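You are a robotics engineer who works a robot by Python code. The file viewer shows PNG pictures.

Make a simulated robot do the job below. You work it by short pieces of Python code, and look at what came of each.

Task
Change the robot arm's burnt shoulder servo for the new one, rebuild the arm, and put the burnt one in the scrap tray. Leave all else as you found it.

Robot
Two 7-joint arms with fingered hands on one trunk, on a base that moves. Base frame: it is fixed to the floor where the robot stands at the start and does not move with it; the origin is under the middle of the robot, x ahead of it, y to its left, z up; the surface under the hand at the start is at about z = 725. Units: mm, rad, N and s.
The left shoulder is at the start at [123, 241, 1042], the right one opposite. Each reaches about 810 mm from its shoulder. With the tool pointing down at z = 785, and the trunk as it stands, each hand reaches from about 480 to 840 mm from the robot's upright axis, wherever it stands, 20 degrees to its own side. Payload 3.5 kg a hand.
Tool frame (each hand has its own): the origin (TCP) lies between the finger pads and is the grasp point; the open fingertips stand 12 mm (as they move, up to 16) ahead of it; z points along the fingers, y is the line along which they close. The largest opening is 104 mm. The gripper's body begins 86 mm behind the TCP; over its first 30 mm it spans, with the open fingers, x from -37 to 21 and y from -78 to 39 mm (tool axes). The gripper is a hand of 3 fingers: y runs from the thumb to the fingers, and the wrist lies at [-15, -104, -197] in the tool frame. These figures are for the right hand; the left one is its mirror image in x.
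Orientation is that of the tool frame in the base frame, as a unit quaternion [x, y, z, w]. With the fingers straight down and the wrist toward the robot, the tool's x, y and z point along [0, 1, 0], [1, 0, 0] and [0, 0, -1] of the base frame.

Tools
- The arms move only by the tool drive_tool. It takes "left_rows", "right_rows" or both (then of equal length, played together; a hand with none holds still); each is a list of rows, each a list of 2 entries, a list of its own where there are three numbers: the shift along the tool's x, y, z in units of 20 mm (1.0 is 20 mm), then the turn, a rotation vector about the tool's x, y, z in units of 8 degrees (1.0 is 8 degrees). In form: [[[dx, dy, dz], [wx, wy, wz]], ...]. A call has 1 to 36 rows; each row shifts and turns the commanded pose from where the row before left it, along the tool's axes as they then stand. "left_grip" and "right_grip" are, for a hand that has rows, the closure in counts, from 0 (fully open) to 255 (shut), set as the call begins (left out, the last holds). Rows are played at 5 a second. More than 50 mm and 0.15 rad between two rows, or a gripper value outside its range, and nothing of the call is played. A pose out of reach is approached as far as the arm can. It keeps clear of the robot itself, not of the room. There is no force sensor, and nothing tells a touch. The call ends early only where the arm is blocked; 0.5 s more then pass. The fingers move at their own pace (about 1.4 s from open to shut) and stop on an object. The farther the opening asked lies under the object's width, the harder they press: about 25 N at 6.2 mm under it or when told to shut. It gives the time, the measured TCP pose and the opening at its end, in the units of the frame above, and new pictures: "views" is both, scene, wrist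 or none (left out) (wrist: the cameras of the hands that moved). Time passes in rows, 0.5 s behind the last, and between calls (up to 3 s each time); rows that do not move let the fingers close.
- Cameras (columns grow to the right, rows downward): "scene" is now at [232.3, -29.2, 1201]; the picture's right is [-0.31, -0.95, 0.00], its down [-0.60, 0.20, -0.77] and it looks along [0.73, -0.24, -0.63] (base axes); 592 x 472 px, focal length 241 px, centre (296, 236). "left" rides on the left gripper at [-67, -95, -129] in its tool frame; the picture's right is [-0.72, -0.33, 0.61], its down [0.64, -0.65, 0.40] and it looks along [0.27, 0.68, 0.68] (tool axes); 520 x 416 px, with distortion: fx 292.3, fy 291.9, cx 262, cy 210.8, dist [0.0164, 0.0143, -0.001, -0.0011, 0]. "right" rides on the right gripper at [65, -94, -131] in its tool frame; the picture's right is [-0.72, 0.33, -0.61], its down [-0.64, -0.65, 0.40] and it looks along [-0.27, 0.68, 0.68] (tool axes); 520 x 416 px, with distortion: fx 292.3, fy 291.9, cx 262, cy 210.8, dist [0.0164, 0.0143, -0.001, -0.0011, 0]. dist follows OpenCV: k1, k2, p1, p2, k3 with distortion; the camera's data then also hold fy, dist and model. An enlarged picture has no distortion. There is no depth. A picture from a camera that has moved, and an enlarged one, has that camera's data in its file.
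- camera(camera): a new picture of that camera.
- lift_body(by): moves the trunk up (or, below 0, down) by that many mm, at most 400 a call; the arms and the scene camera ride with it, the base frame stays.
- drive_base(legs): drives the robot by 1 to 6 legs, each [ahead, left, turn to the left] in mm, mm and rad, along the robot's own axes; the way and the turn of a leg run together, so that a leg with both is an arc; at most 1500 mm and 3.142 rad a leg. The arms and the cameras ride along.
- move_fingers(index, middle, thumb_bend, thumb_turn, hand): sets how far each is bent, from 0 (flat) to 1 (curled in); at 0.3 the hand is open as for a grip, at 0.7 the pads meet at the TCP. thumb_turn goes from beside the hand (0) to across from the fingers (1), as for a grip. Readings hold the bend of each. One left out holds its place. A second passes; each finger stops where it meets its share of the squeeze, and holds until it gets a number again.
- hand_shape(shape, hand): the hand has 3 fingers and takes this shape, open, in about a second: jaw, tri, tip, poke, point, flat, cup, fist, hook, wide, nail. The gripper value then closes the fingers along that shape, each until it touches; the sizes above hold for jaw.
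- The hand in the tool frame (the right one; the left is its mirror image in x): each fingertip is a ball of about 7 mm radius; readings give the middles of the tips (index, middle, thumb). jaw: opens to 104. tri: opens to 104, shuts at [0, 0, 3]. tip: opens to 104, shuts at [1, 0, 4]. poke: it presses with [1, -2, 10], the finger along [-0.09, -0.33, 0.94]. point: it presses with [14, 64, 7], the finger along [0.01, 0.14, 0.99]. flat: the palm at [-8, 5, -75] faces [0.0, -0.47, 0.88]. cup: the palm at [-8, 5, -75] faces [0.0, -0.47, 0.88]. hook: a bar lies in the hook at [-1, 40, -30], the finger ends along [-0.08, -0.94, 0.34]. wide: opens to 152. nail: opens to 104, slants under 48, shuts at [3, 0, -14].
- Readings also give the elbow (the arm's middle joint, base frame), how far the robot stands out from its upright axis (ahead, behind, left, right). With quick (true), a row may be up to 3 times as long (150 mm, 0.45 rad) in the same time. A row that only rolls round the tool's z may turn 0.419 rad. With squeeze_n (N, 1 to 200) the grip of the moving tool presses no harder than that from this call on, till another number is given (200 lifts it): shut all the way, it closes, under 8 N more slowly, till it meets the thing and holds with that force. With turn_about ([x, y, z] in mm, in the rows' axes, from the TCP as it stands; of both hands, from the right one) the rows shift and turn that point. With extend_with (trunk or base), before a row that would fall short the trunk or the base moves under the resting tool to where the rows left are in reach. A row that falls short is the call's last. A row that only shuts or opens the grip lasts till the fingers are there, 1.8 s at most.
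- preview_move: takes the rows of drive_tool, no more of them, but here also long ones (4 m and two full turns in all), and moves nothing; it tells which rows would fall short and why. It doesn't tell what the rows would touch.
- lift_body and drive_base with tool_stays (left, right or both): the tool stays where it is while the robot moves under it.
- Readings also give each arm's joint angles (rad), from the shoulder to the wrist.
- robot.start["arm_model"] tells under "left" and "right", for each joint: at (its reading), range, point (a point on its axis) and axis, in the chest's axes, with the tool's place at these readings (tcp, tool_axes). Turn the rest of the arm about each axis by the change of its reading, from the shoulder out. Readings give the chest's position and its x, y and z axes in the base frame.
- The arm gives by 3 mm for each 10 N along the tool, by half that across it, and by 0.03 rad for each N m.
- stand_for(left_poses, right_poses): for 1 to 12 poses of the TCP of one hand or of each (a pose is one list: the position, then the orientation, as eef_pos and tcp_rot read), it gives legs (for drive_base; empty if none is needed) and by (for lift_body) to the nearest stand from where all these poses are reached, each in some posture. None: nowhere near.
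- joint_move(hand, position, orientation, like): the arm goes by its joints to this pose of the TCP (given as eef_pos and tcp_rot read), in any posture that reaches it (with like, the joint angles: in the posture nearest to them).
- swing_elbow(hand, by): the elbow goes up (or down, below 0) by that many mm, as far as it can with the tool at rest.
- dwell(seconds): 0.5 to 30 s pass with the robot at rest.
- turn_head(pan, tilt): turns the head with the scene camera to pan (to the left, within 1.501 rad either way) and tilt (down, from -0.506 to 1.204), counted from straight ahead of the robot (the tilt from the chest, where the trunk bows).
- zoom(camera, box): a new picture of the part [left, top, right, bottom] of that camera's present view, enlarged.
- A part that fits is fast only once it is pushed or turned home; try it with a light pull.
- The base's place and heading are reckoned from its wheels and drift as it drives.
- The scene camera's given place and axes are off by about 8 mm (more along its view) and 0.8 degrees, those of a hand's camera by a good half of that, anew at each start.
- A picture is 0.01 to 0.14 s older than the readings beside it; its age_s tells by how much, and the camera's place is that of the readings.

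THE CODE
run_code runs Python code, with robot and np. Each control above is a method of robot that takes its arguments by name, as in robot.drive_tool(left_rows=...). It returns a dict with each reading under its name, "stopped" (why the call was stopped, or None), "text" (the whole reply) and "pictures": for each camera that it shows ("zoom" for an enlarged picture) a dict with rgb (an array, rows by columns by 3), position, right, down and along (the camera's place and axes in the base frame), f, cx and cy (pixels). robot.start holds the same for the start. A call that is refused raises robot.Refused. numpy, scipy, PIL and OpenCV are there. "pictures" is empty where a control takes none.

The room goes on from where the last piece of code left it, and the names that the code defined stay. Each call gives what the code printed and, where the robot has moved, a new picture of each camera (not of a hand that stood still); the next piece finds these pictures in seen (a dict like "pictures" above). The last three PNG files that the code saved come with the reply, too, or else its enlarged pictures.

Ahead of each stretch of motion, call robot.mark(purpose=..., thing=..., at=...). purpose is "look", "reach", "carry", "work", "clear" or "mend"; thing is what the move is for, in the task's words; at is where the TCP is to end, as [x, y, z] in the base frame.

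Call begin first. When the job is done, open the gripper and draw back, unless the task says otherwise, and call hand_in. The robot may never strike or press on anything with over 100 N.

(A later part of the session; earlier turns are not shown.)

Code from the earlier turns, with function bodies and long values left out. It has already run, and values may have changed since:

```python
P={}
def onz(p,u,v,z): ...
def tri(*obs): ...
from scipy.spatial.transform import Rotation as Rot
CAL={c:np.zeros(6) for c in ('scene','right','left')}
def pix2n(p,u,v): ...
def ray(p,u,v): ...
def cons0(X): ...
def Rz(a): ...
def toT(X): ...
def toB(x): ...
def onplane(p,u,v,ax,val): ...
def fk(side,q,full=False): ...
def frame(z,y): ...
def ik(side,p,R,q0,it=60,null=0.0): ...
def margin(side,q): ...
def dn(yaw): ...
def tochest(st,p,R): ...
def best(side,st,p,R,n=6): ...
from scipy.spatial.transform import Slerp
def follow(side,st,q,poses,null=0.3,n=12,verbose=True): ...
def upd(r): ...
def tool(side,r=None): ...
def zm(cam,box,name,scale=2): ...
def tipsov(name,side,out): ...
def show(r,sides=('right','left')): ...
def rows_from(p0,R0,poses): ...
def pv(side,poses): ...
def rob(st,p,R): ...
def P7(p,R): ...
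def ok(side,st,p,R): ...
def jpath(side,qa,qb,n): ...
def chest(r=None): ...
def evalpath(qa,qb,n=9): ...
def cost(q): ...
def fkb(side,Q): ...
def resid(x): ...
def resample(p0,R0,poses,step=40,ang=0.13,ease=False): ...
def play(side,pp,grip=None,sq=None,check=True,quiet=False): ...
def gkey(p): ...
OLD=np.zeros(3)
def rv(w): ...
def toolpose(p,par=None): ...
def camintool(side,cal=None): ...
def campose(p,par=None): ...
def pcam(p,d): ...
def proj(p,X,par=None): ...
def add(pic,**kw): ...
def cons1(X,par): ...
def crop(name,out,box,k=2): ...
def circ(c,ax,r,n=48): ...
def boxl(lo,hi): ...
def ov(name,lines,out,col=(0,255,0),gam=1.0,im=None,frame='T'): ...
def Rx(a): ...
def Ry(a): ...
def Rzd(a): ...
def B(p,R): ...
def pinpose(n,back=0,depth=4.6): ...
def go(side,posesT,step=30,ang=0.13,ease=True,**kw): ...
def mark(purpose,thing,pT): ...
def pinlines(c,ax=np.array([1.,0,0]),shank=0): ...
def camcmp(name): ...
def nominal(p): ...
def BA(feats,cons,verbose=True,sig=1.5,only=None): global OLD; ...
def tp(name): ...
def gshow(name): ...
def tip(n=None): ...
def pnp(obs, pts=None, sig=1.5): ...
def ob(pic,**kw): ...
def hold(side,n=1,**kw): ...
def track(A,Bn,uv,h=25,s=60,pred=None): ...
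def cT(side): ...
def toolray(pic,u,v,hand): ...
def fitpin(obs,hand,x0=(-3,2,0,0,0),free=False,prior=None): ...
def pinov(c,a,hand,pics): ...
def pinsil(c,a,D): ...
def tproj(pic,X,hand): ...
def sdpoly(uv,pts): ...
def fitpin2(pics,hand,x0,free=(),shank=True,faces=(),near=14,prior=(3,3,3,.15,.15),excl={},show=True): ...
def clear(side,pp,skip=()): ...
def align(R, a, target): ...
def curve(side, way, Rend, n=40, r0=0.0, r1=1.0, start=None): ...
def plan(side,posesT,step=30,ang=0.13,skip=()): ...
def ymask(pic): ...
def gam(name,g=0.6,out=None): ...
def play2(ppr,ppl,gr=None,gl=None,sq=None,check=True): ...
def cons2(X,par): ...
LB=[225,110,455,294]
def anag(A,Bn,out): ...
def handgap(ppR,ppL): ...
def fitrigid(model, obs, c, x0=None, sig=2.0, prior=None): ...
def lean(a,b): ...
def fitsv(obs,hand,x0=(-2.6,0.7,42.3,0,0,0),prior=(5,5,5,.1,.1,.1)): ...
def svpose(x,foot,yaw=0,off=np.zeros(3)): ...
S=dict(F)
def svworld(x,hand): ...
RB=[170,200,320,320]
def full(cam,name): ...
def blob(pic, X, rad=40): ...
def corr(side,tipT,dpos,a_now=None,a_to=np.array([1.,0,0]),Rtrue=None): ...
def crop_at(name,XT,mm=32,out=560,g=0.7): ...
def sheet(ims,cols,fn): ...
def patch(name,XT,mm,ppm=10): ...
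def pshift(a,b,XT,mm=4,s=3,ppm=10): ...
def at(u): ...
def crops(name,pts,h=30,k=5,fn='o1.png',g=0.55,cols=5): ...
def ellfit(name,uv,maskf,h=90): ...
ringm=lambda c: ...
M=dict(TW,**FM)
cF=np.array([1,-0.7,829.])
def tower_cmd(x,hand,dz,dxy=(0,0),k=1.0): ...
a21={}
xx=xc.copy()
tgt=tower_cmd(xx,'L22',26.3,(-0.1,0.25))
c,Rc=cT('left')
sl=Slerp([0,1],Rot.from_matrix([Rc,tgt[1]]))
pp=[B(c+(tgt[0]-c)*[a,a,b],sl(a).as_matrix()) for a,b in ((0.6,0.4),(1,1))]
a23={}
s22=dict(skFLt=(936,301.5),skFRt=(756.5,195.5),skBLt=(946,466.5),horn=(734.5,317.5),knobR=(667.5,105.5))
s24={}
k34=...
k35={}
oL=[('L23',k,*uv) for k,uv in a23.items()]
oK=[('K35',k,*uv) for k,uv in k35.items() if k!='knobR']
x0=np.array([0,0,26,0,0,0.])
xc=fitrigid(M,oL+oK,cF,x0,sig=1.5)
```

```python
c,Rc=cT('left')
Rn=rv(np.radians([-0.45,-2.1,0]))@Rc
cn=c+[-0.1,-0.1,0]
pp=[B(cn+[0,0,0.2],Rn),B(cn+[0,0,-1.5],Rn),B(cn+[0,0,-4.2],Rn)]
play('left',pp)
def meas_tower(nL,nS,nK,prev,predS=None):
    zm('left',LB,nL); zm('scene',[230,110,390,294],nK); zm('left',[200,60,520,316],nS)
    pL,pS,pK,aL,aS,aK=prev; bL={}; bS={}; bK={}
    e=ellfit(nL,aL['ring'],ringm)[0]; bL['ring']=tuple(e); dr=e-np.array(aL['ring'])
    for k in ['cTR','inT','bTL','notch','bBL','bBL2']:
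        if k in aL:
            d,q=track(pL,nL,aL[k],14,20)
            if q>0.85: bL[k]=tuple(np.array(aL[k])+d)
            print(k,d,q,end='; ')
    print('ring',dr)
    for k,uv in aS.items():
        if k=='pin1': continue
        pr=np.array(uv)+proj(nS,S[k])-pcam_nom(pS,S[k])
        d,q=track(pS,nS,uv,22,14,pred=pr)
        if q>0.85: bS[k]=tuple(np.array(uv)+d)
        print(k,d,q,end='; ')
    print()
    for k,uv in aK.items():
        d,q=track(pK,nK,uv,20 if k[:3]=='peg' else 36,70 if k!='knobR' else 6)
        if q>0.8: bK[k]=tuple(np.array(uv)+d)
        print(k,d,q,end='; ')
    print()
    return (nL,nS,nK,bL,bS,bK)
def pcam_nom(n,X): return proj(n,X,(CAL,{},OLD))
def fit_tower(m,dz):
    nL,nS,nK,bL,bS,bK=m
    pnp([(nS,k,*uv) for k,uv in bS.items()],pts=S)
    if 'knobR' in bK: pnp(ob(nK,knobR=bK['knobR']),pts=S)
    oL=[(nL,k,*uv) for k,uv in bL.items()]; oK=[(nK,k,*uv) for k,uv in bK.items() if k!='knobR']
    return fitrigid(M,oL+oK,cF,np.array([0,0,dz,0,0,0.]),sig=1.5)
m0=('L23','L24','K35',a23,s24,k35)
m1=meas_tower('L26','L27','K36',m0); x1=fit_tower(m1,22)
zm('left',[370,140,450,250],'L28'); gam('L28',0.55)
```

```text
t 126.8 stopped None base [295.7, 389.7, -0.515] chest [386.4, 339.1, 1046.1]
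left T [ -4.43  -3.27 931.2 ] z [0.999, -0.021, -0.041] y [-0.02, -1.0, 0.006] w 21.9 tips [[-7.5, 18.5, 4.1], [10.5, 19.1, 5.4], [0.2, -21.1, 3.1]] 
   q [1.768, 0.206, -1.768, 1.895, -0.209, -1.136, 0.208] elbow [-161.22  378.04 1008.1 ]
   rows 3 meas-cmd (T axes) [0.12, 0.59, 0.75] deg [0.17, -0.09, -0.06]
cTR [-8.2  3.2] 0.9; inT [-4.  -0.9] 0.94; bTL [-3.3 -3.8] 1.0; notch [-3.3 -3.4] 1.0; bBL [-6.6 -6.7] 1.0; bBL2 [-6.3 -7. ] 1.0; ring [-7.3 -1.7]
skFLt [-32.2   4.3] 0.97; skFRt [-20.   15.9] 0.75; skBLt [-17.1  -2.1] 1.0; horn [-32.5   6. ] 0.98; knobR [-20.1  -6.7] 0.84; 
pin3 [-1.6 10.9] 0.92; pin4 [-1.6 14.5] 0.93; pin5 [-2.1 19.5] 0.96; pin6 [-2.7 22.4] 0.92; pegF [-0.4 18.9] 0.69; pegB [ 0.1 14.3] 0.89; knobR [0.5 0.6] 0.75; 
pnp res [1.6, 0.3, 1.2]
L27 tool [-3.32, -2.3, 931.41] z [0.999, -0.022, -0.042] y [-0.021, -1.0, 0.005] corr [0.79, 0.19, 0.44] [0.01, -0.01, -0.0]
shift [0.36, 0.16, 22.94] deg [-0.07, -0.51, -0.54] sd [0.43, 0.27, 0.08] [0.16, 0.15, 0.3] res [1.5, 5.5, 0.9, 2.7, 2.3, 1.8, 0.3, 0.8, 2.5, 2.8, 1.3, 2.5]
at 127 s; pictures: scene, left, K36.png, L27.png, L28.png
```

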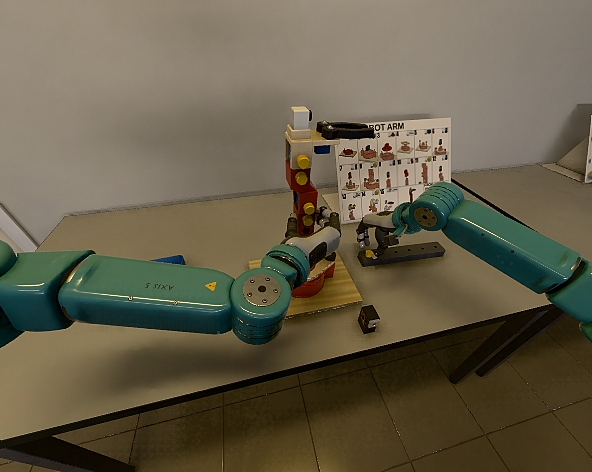

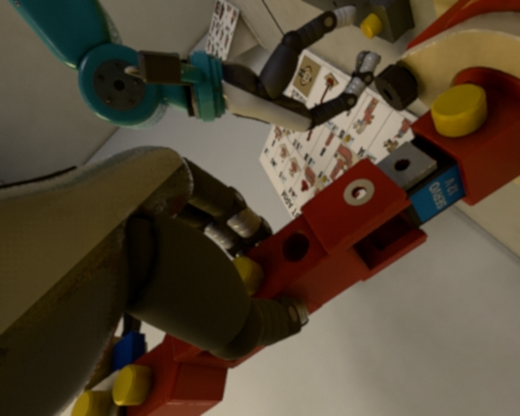

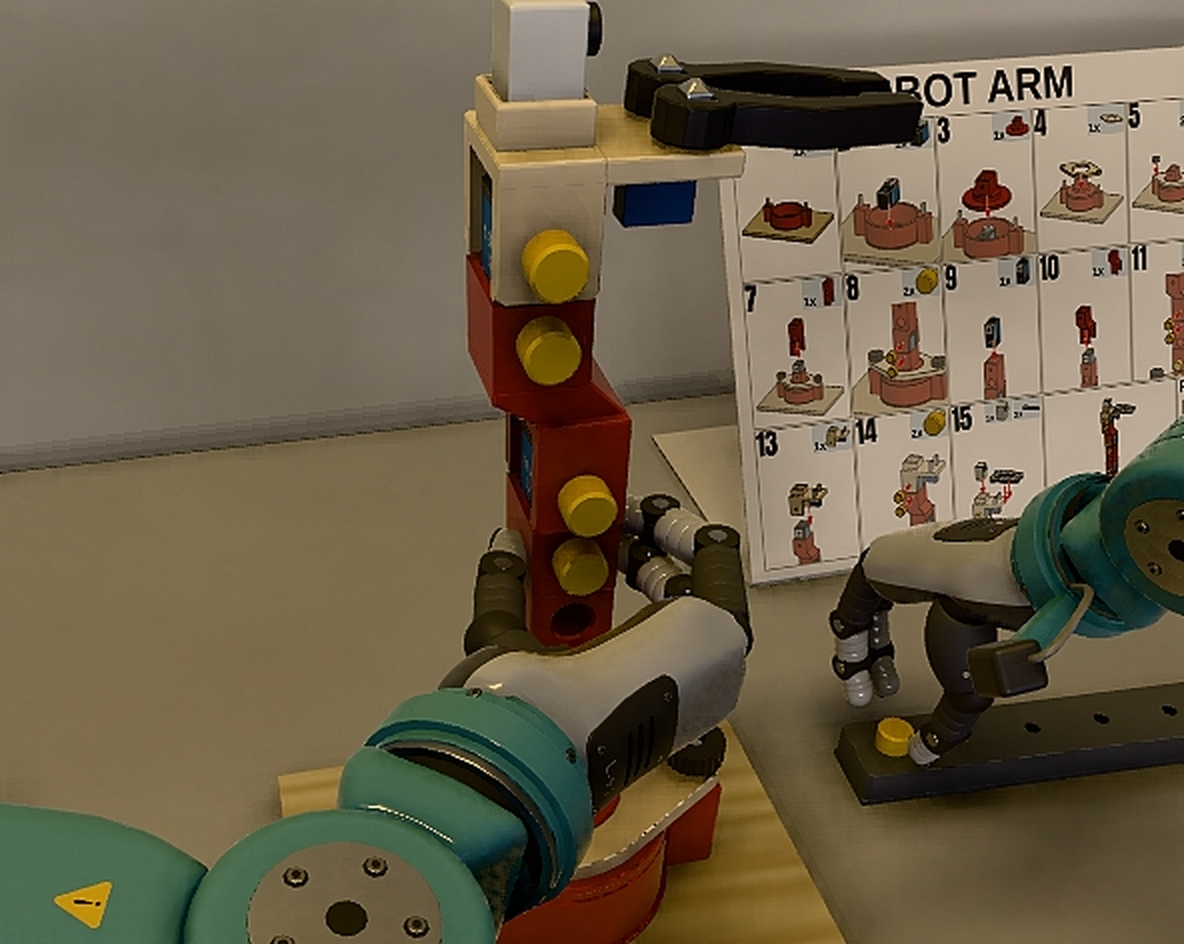

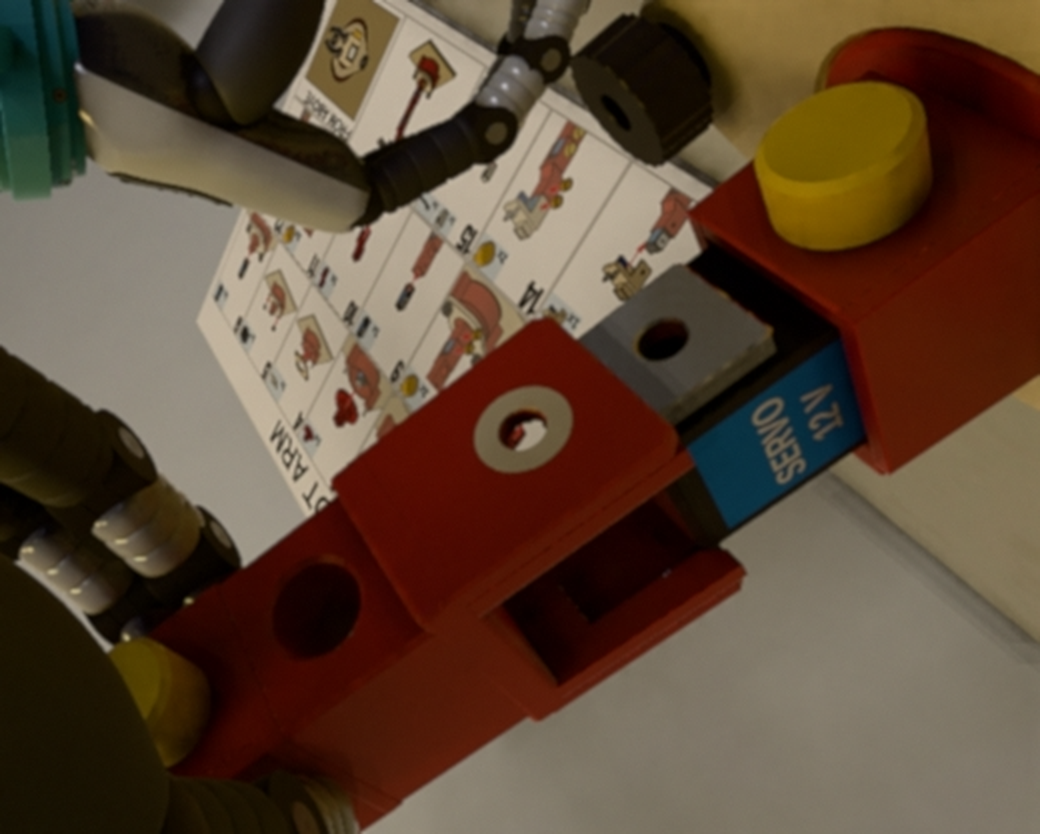

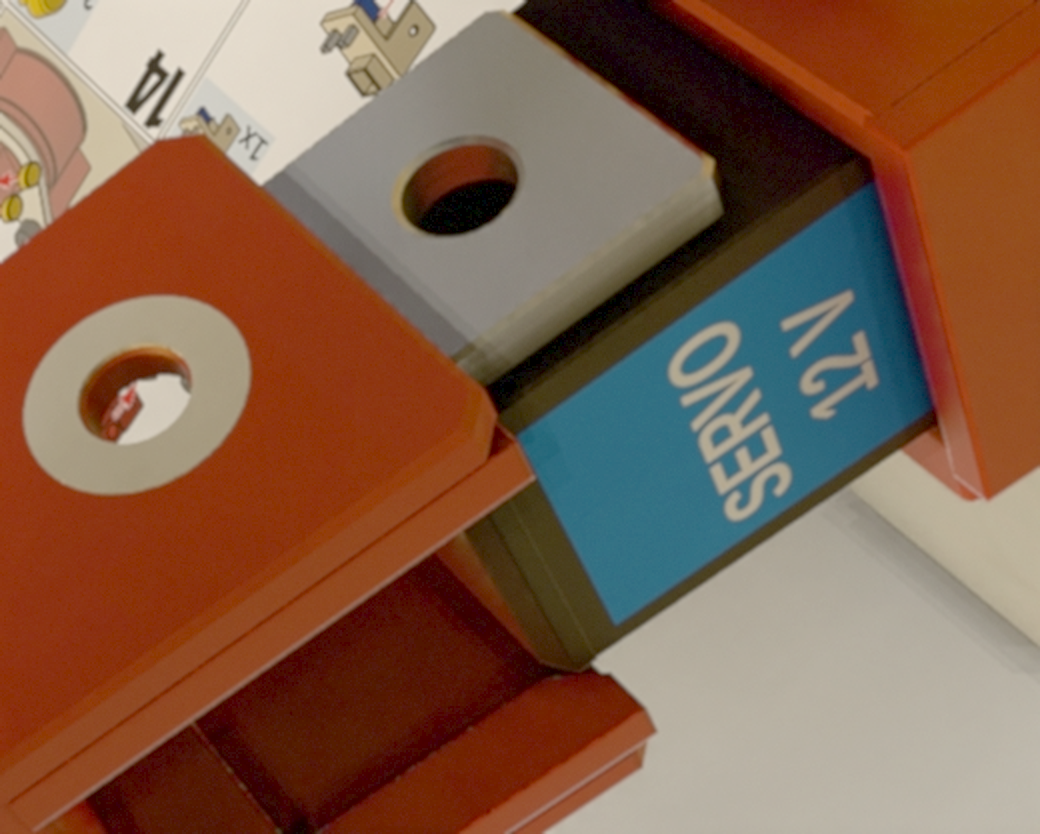

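```python
c,Rc=cT('left')
pp=[B(c+[0.3*min(1,d/6),0,-d],Rc) for d in (2,5,8.5,12)]
play('left',pp)
m1[4].update(skFRt=(690,211),knobR=(617,110)); m1[5].update(knobR=(694.3,738)); m1[3].pop('cTR',None)
m2=meas_tower('L29','L30','K37',m1); x2=fit_tower(m2,11)
```

```text
t 128.3 stopped None base [295.7, 389.7, -0.515] chest [386.4, 339.1, 1046.5]
left T [ -5.25  -2.43 916.9 ] z [0.999, -0.021, -0.041] y [-0.02, -1.0, 0.006] w 23.4 tips [[-4.4, 18.0, 3.8], [10.1, 18.1, 4.5], [-1.2, -20.9, 2.5]] 
   q [1.745, 0.201, -1.794, 1.881, -0.246, -1.136, 0.234] elbow [-163.2   376.59  999.2 ]
   rows 4 meas-cmd (T axes) [-1.0, 1.43, -1.55] deg [0.17, -0.09, -0.06]
inT [ 2.5 -3.6] 0.95; bTL [-0.9 -1.1] 1.0; notch [-0.8 -1. ] 1.0; bBL [-2.7 -1.6] 1.0; bBL2 [-2.9 -0.9] 1.0; ring [ 0.9 -2.2]
skFLt [-86.   64.9] 0.97; skBLt [-72.1  51. ] 0.98; horn [-73.4  46. ] 0.21; skFRt [-74.2  55. ] 0.56; knobR [-44.   53.6] 0.86; 
pin3 [-1.7 30.8] 0.94; pin4 [-2.1 34.1] 0.94; pin5 [-2.4 41.7] 0.95; pin6 [-3.3 46.7] 0.92; pegB [-6.  47.4] 0.91; knobR [-1.  6.] 0.44; 
pnp res [3.9, 1.4, 7.3]
L30 tool [-5.5, -1.58, 919.51] z [0.999, -0.022, -0.043] y [-0.022, -1.0, 0.006] corr [-0.72, 0.38, 1.88] [-0.0, 0.04, -0.04]
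shift [-0.91, 0.0, 10.91] deg [-0.52, -1.06, -0.42] sd [0.51, 0.3, 0.08] [0.17, 0.16, 0.29] res [1.9, 0.3, 2.3, 2.3, 1.6, 0.1, 1.6, 1.5, 2.8, 1.2, 3.6]
at 128 s; pictures: scene, left, L29.png, K37.png, L30.png
```

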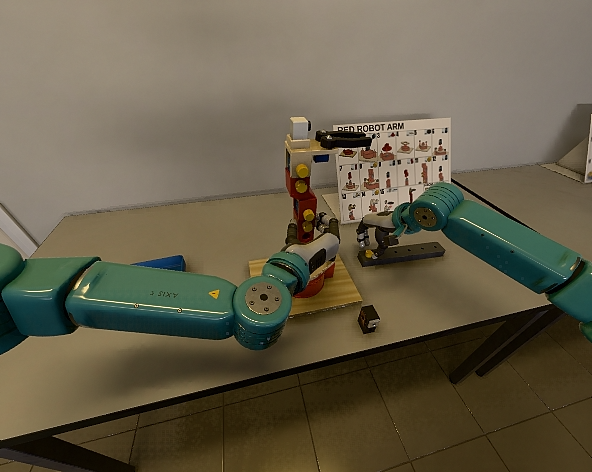

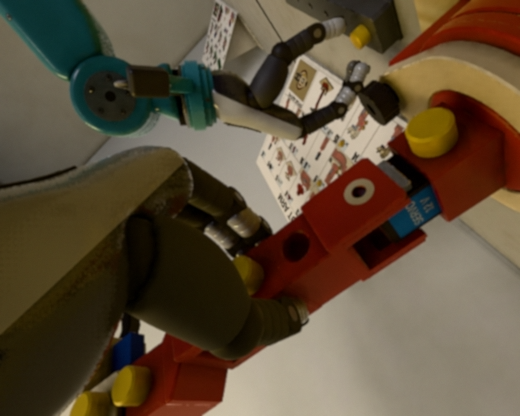

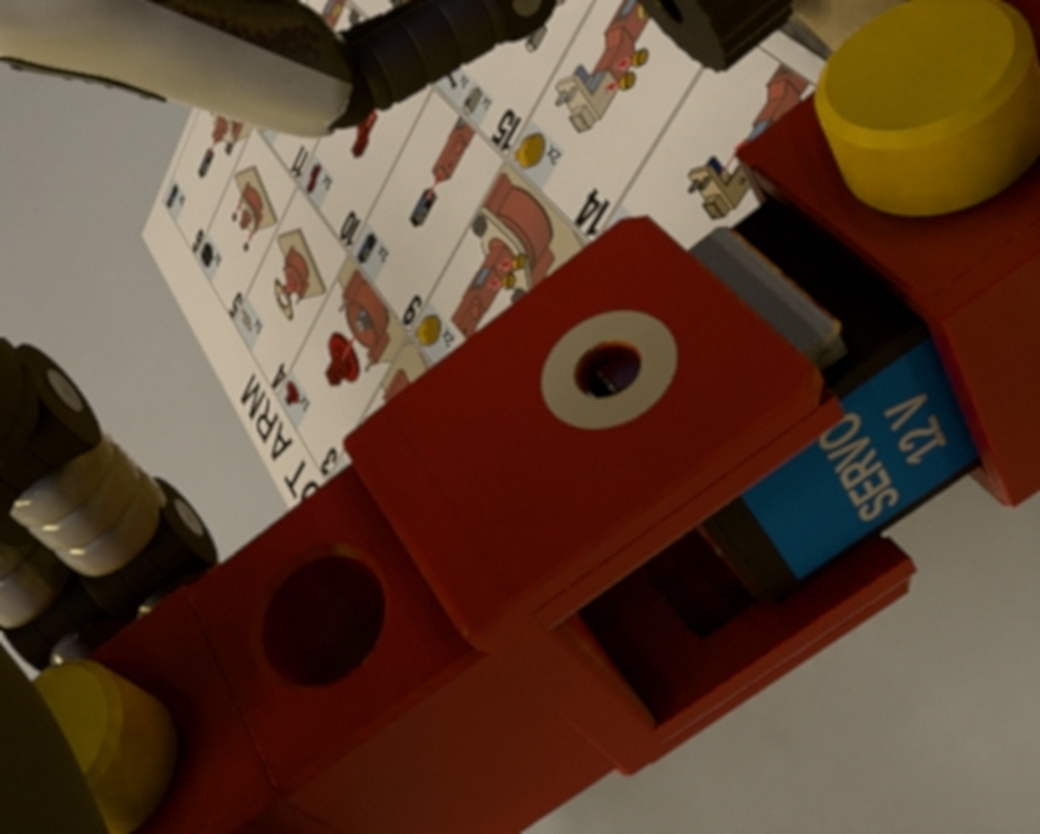

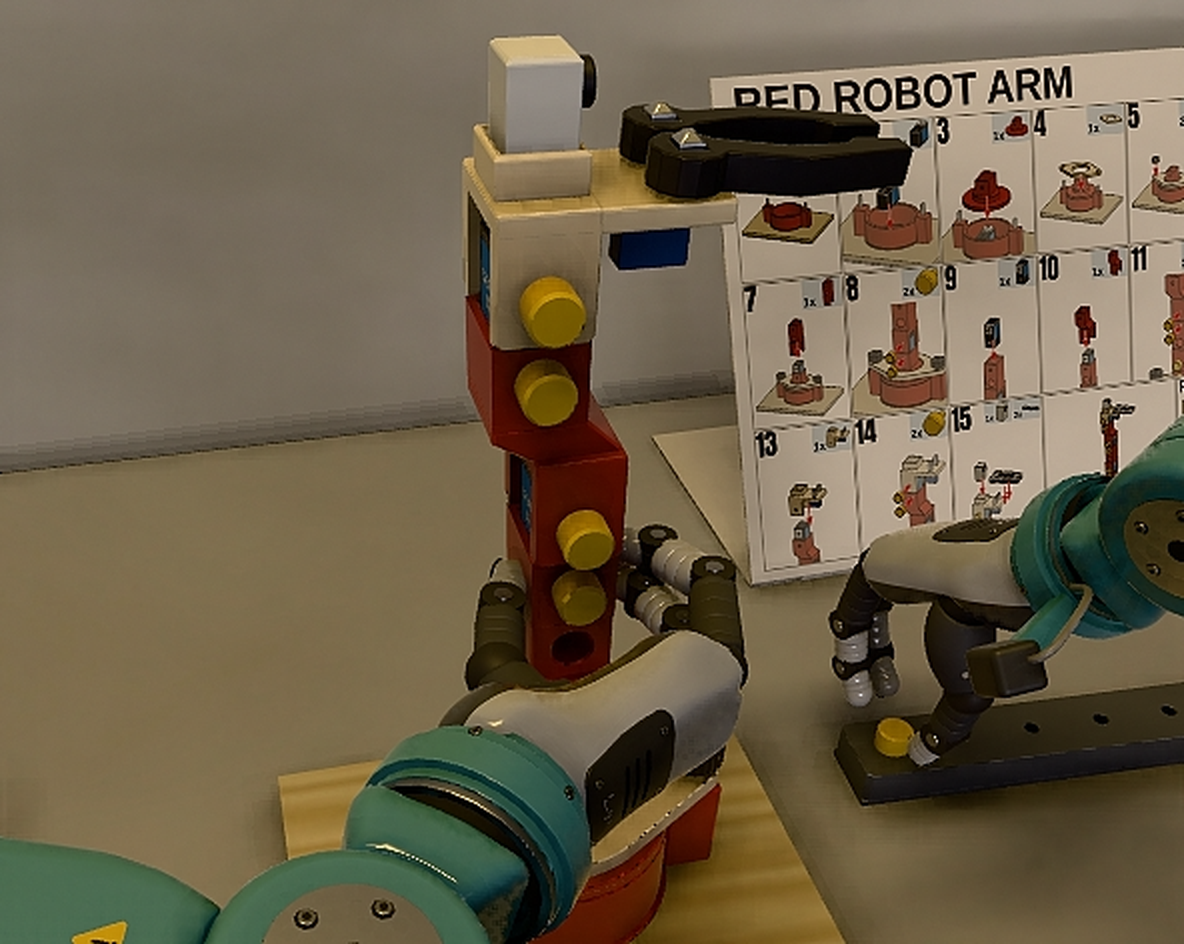

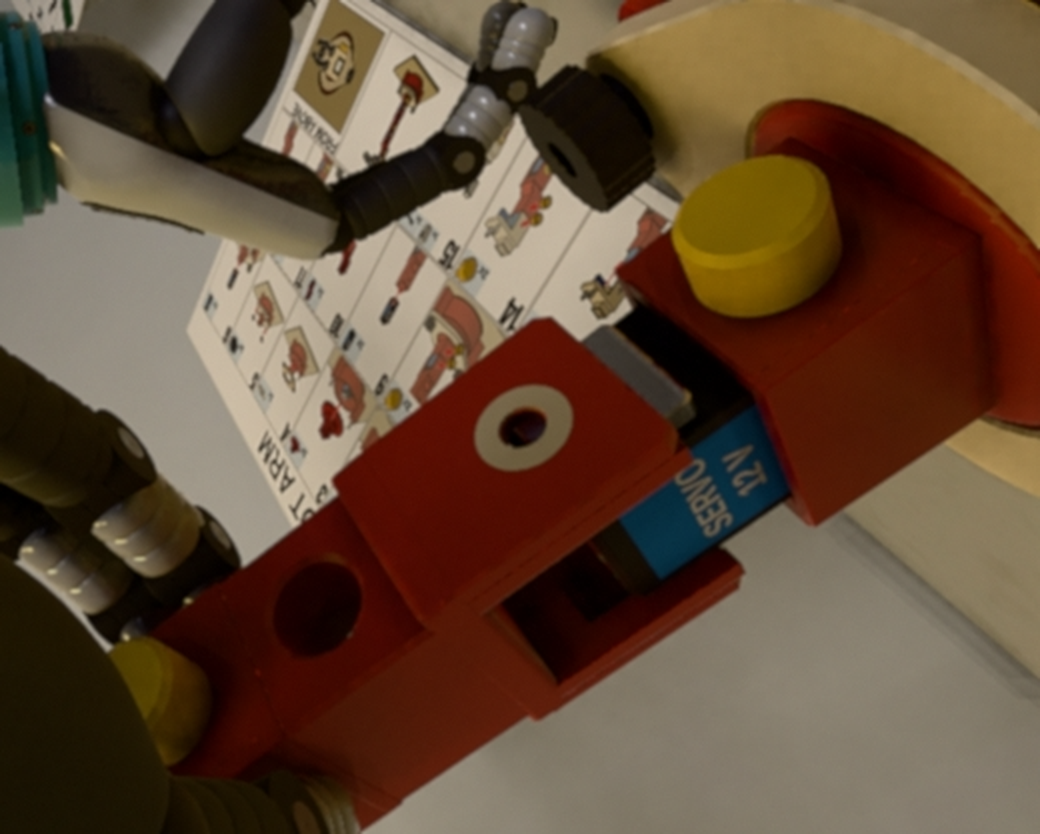

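```python
c,Rc=cT('left')
mark('carry','upper arm (seat it on the new shoulder servo)',c+[1.2,-0.5,-13.2])
pp=[B(c+[1.2*min(1,d/6),-0.5*min(1,d/6),-d],Rc) for d in (2.5,6,9,11.4,13.2)]
play('left',pp)
zm('left',LB,'L31'); zm('scene',[230,110,390,294],'K38'); zm('left',[200,60,520,316],'L32')
print(ellfit('L31',(609,369),ringm))
for k in ['bTL','notch','bBL','bBL2','inT']: print(k,track('L29','L31',m2[3][k],14,25))
sheet([P['L2']['im'].resize((780,625)),P['L31']['im'].resize((780,625))],2,'o1.png')
```

```text
t 129.6 stopped None base [295.7, 389.7, -0.514] chest [386.0, 339.4, 1046.7]
left T [ -2.44  -3.79 906.8 ] z [0.999, -0.021, -0.041] y [-0.02, -1.0, 0.004] w 23.4 tips [[-4.4, 18.0, 3.8], [10.1, 18.1, 4.5], [-0.5, -20.1, 3.4]] 
   q [1.717, 0.194, -1.803, 1.855, -0.281, -1.126, 0.244] elbow [-167.03  374.63  992.5 ]
   rows 5 meas-cmd (T axes) [0.62, 0.57, 1.55] deg [0.33, -0.06, -0.06]
(array([596.7, 377.4]), array([110.5, 143.6]), 58)
bTL (array([-4.5,  4.9]), 1.0)
notch (array([-4.3,  5. ]), 1.0)
bBL (array([-2. ,  6.7]), 0.99)
bBL2 (array([-1.1,  4.8]), 1.0)
inT (array([-12.3,   9.9]), 0.95)
at 130 s; pictures: scene, left, K38.png, L32.png, o1.png
```

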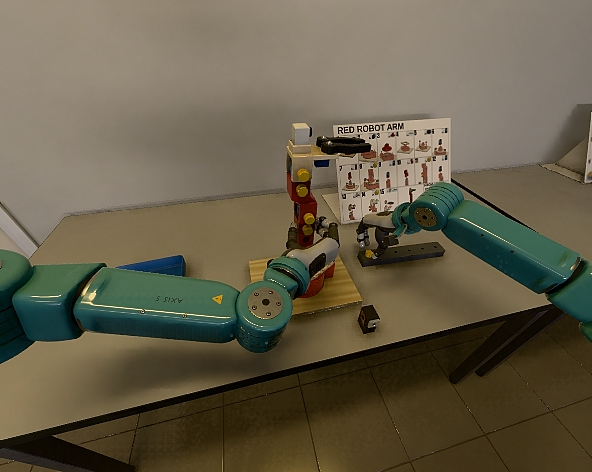

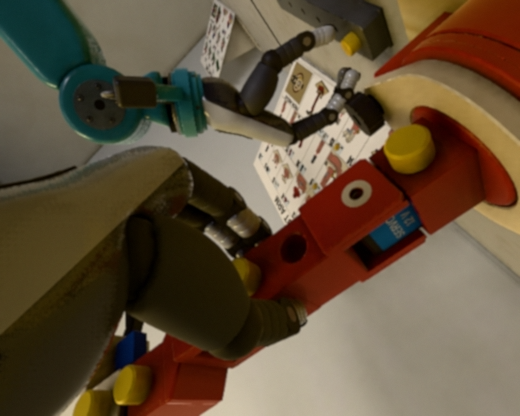

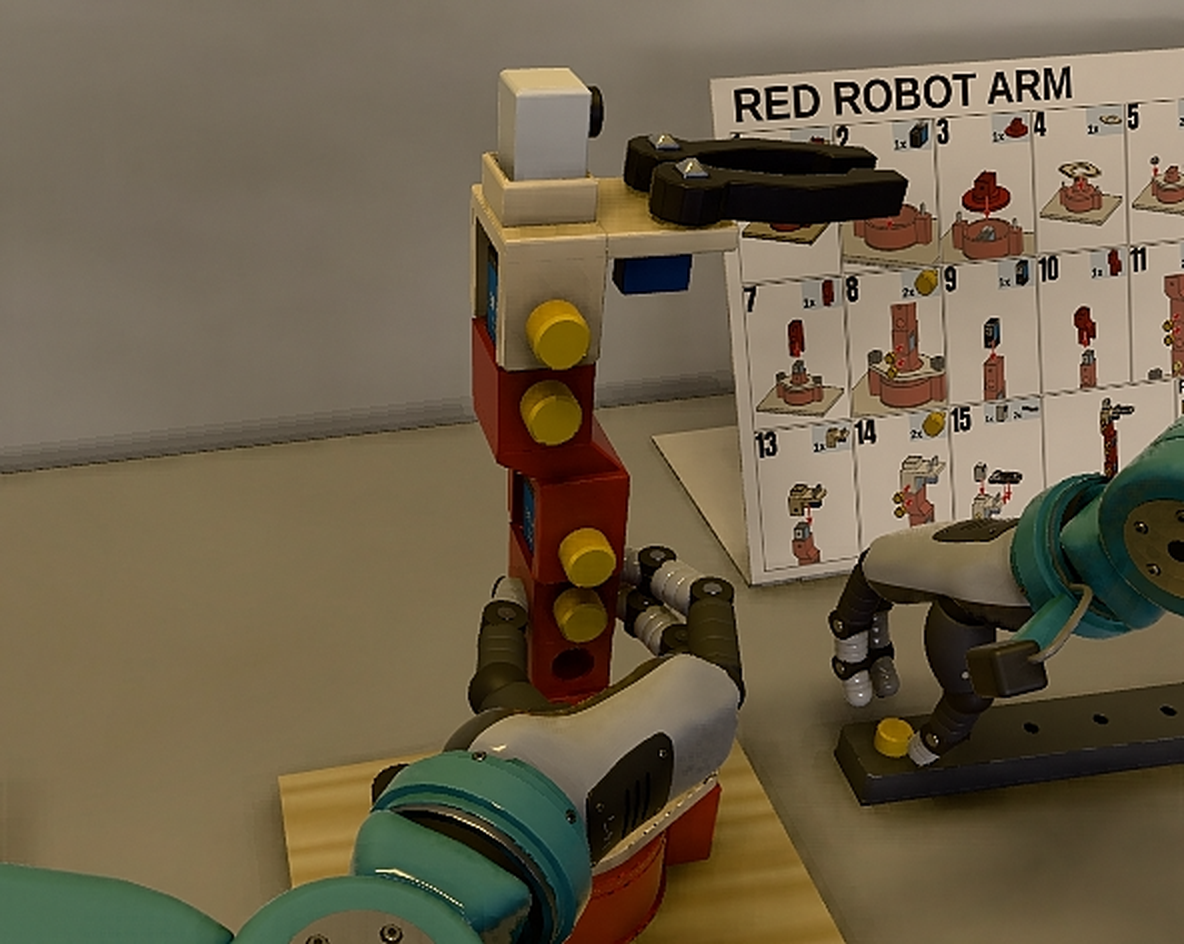

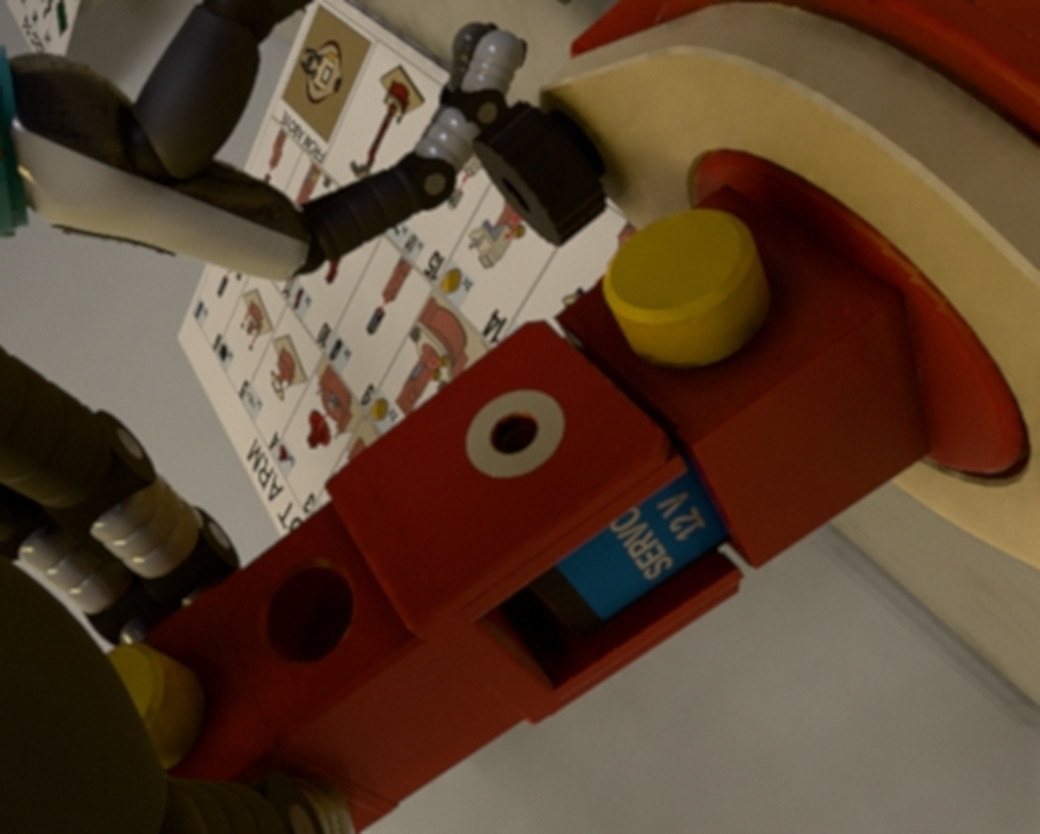

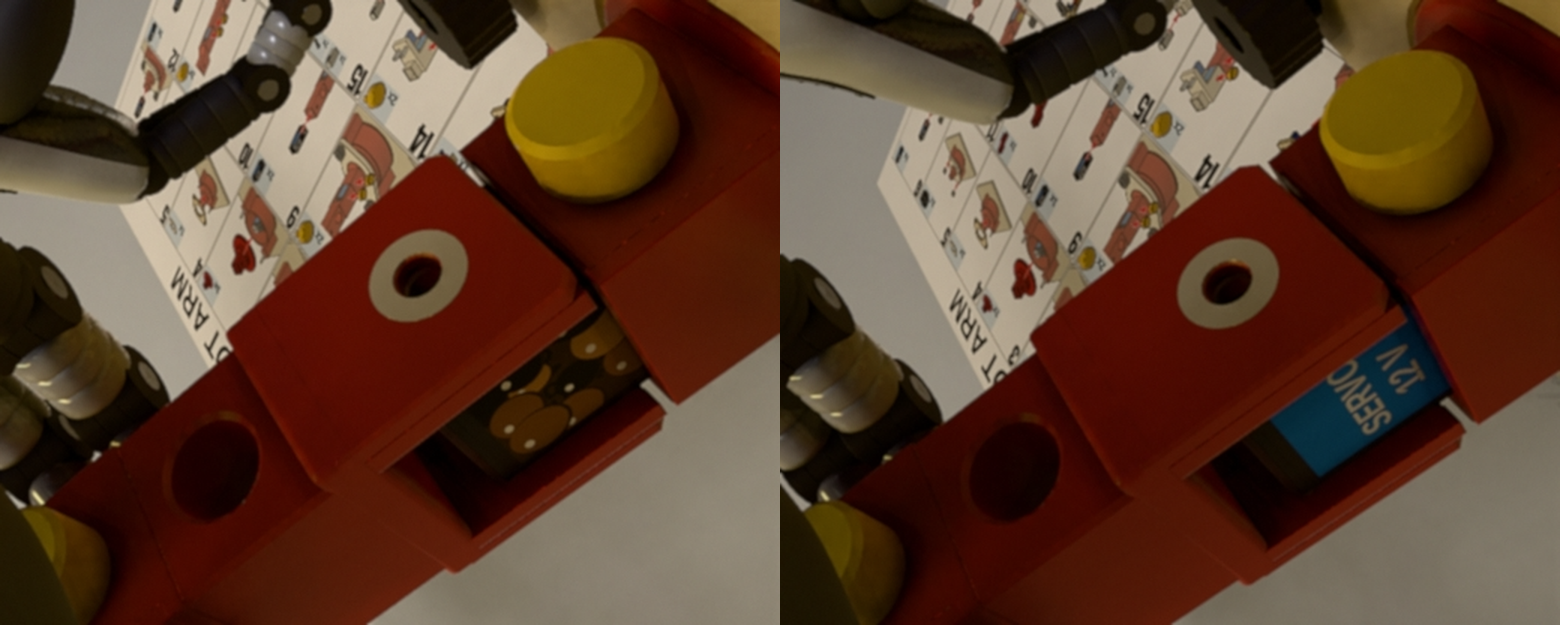

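```python
a31=dict(ring=(596.7,377.4))
for k in ['bTL','notch','bBL','bBL2','inT']: a31[k]=tuple(np.array(m2[3][k])+track('L29','L31',m2[3][k],14,25)[0])
s31={}
for k,uv in dict(skFLt=(798.5,380.8),skBLt=(903.2,539.5)).items():
    d,q=track('L2','L31',uv,16,25,pred=np.array(uv)+[38,18]); s31[k]=tuple(np.array(uv)+d); print(k,d,q)
d,q=track('L2','L31',(790,160),110,25,pred=(830,178)); print('pin',d,q); s31['pin1']=tuple(np.array([771,127])+d)
s31['skFRt']=(653,218)
a31.update(cTR=(334.5,448),cBR1=(609,226),cBR2=(636,219))
crops('L31',dict(a31,**s31),fn='o1.png',cols=6,h=25)
pnp([('L31',k,*uv) for k,uv in s31.items()],pts=S)
x3=fitrigid(M,[('L31',k,*uv) for k,uv in a31.items()],cF,np.zeros(6),sig=1.5)
print('cmd',cT('left')[0])
zm('left',[335,170,375,210],'L33'); gam('L33',0.45)
```

```text
skFLt [41.8 15.1] 0.97
skBLt [27.4 26. ] 0.99
pin [44.7 15.1] 0.94
pnp res [1.4, 0.8, 6.4, 3.0]
L31 tool [-3.06, -3.19, 907.23] z [0.999, -0.021, -0.04] y [-0.021, -1.0, 0.004] corr [-0.1, -0.0, 0.57] [0.01, -0.02, -0.01]
shift [0.62, -0.65, -0.3] deg [0.52, 0.32, -0.25] sd [0.38, 0.26, 0.07] [0.29, 0.23, 0.3] res [0.9, 1.4, 2.3, 2.9, 0.5, 1.1, 2.3, 1.5, 0.9]
cmd [ -3.06  -4.36 905.25]
at 130 s; pictures: o1.png, L33.png
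```

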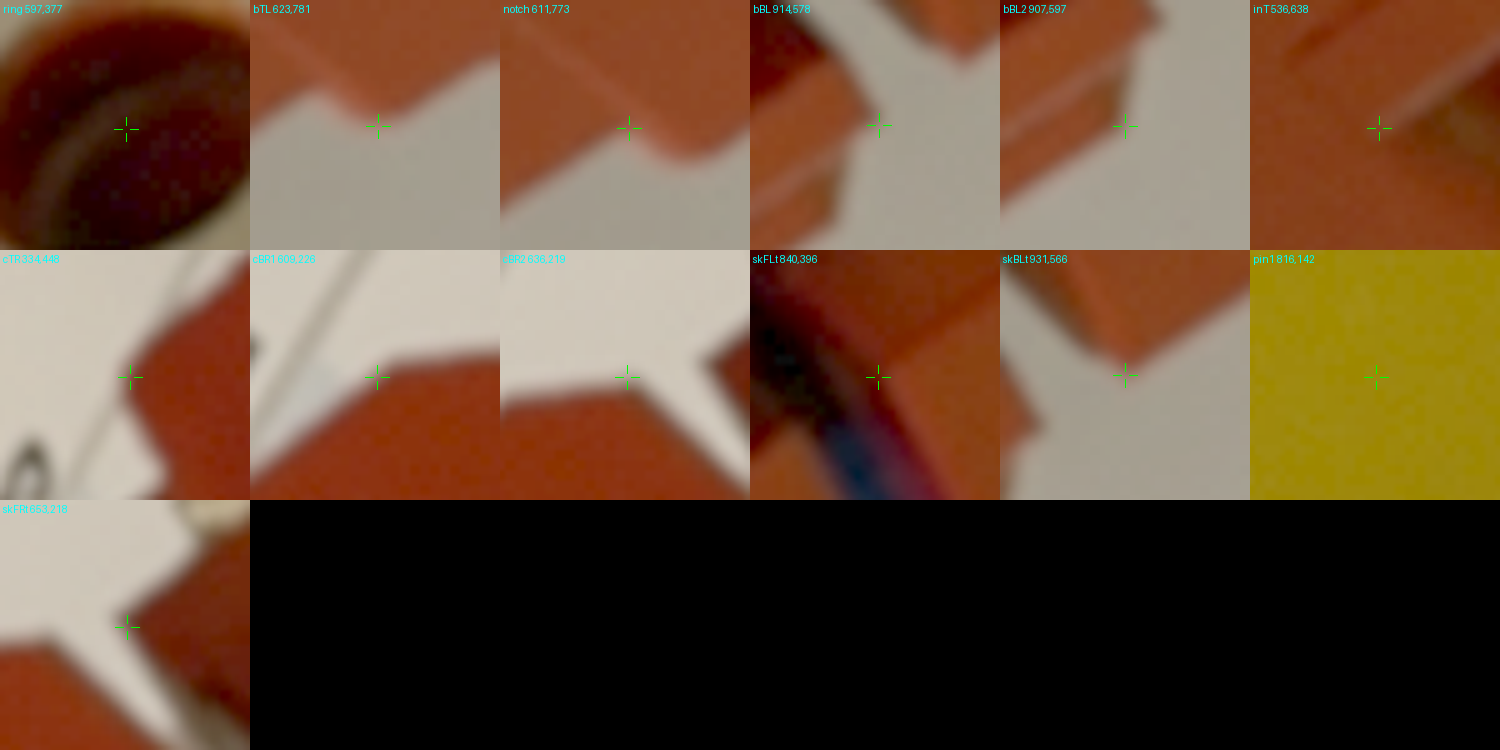

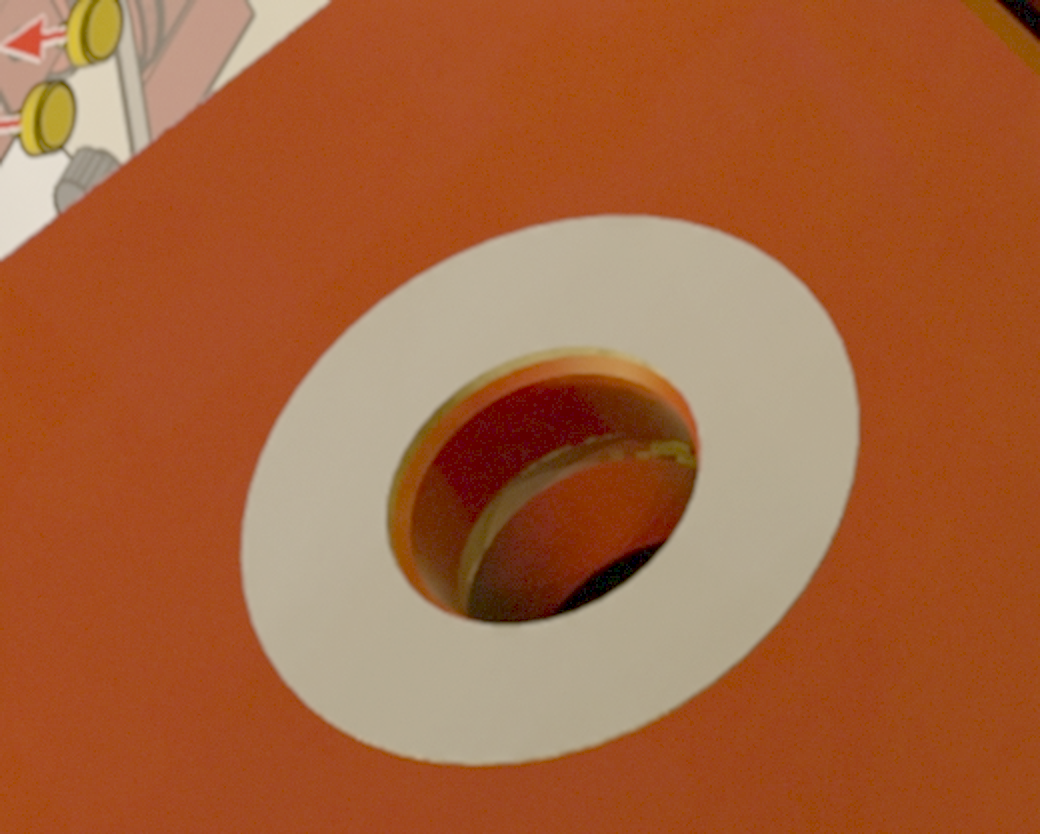

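```python
zm('scene',[335,285,405,341],'K39'); gam('K39',0.7)
zm('right',RB,'J11'); zm('scene',[340,215,420,279],'K40'); full('scene','Kf')
P['J7']['im'].save('o1.png')
```

```text
at 130 s; pictures: J11.png, K40.png, o1.png
```

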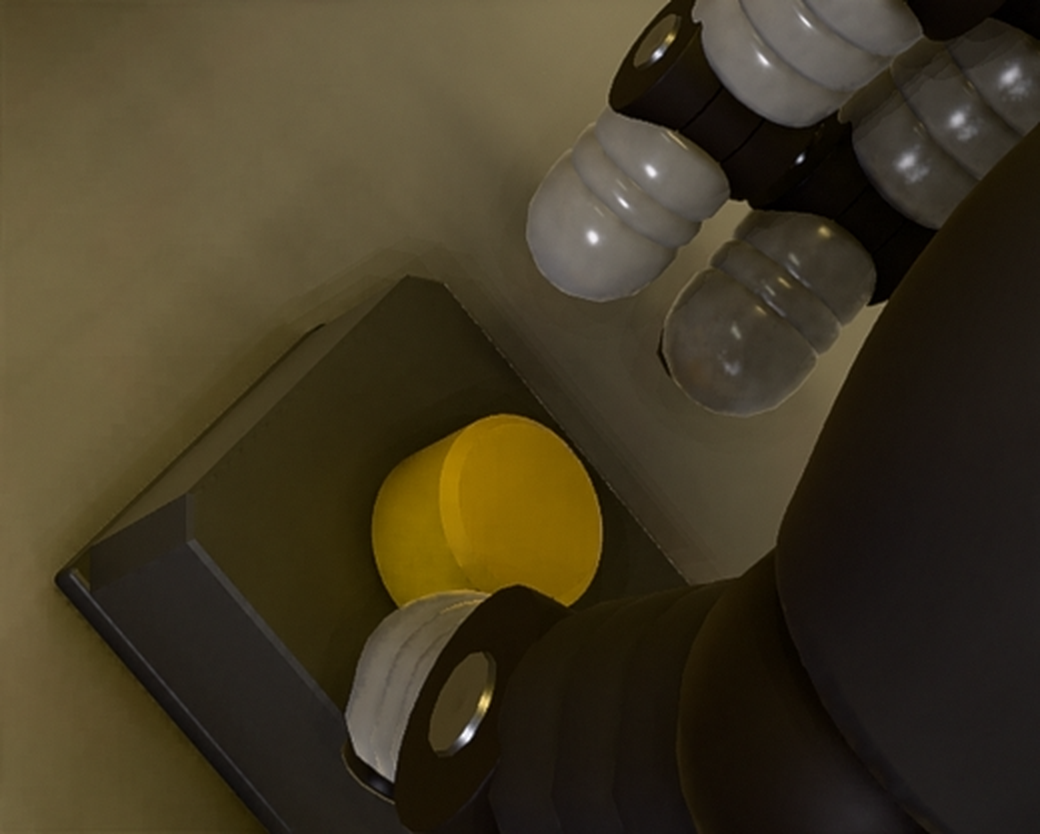

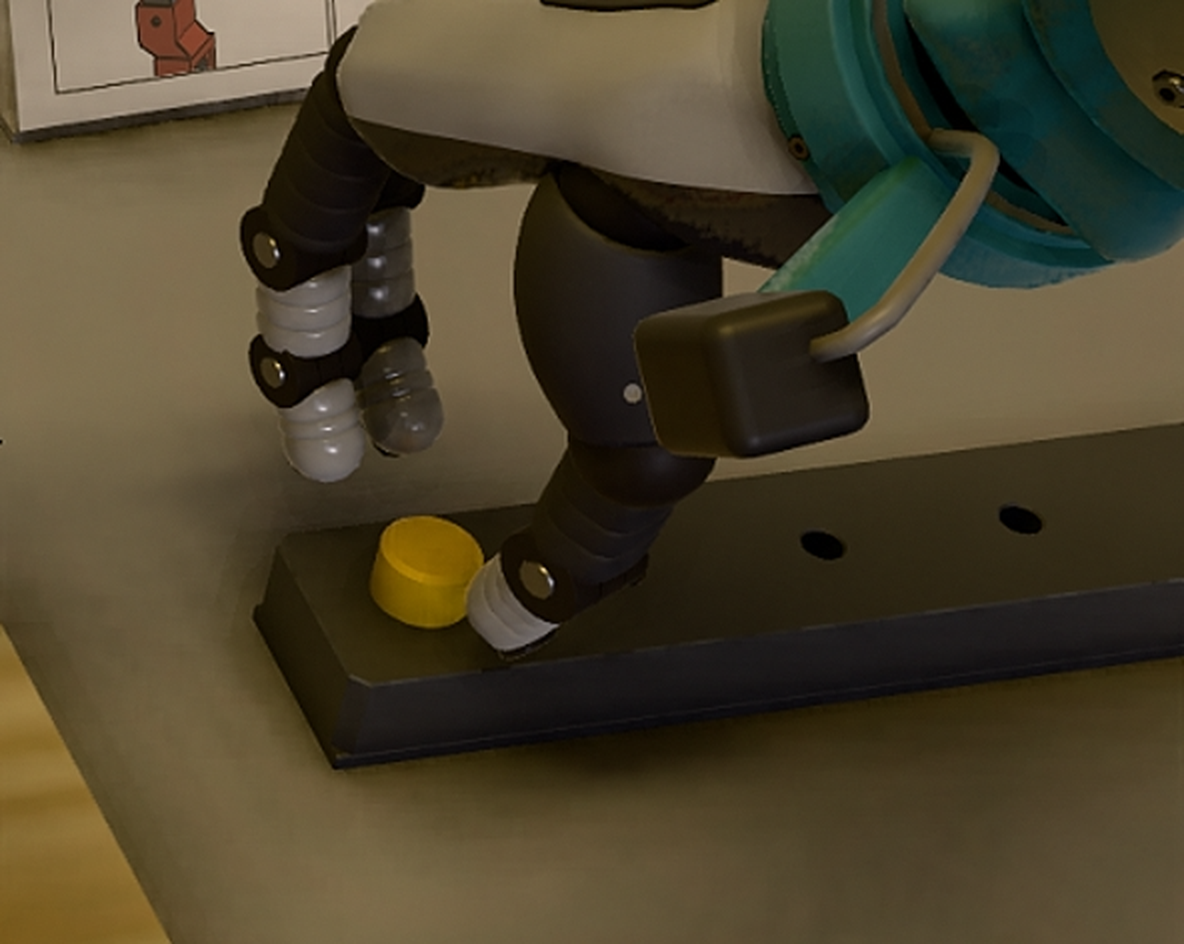

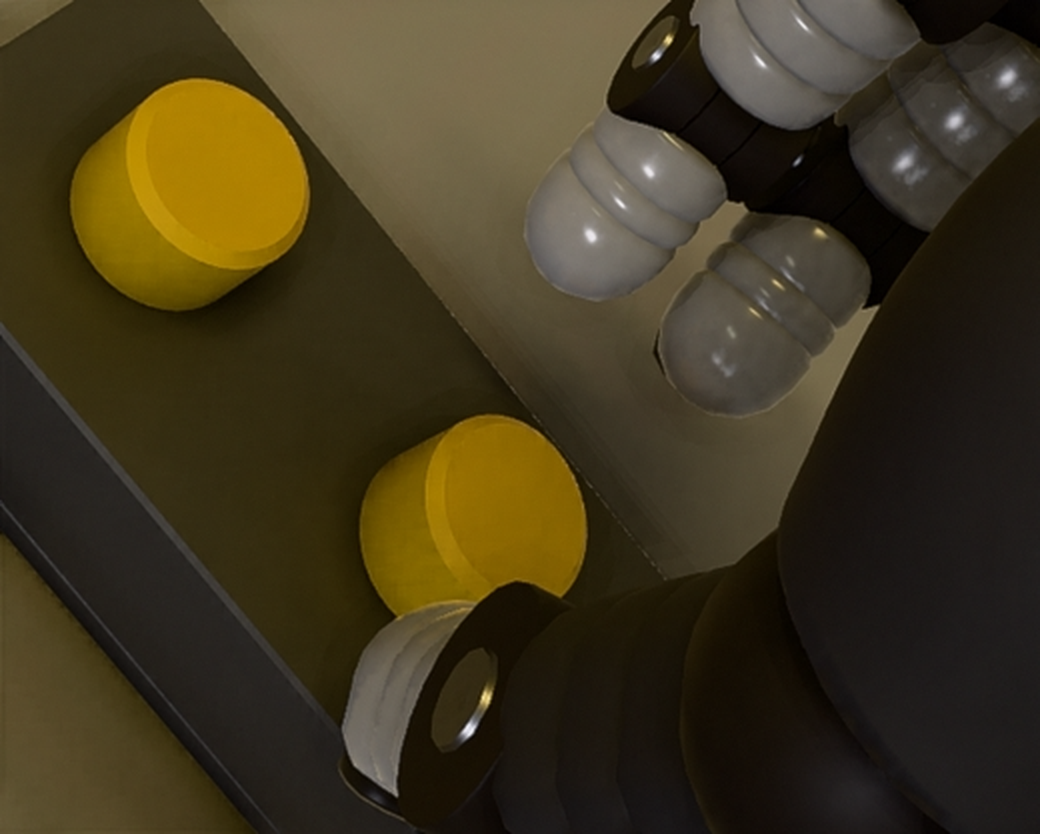

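```python
for n in ('J7','J11'):
    c_,a_,D_=fitpin2([n],n,np.array([-2.6,0.5,14.5,0,0]),shank=False,prior=(3,3,3,.01,.01),excl={n:[(330,575,620,834)]},show=False)
c_,a_,D_=fitpin2(['J9'],'J9',np.array([-2.6,0.5,0.5,0,0]),shank=False,prior=(3,3,3,.01,.01),excl={'J9':[(330,575,620,834)]},show='o2.png')
pnp(ob('K40',gBL=(17,142),h3=(822,545),h4=(1020,519)),pts=S)
print('pin face by scene',onplane('K40',432,546,2,758.2))
print('cmd',cT('right')[0],'meas',tp('J11')[0], 'J7',tp('J7')[0],'J9',tp('J9')[0],'J10',tp('J10')[0])
gam('K39',0.7,'o1.png')
```

```text
pin c [-2.62, -0.3, 15.17] axis [-0.007, -0.006, 1.0] tip [-2.8, -0.46, 42.61] {} sd [0.17, 0.28, 0.41, 0.01, 0.01]
pin c [-2.74, -1.2, 12.53] axis [-0.005, -0.005, 1.0] tip [-2.88, -1.34, 39.97] {} sd [0.18, 0.31, 0.46, 0.01, 0.01]
pin c [-1.72, 0.2, -0.37] axis [-0.006, -0.003, 1.0] tip [-1.87, 0.13, 27.07] {} sd [0.13, 0.18, 0.26, 0.01, 0.01]
pnp res [61.0, 1.1, 1.2]
K40 tool [-375.67, 108.83, 1197.68] z [0.732, -0.177, -0.658] y [-0.639, 0.158, -0.753] corr [0.15, 0.11, -0.32] [0.11, -0.14, -0.09]
pin face by scene [  36.4  -193.81  758.2 ]
cmd [  33.78 -192.98  773.62] meas [  34.56 -190.73  772.24] J7 [  32.91 -230.07  774.92] J9 [  34.62 -230.75  759.51] J10 [  34.29 -230.95  759.69]
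at 130 s; pictures: o2.png, o1.png
```

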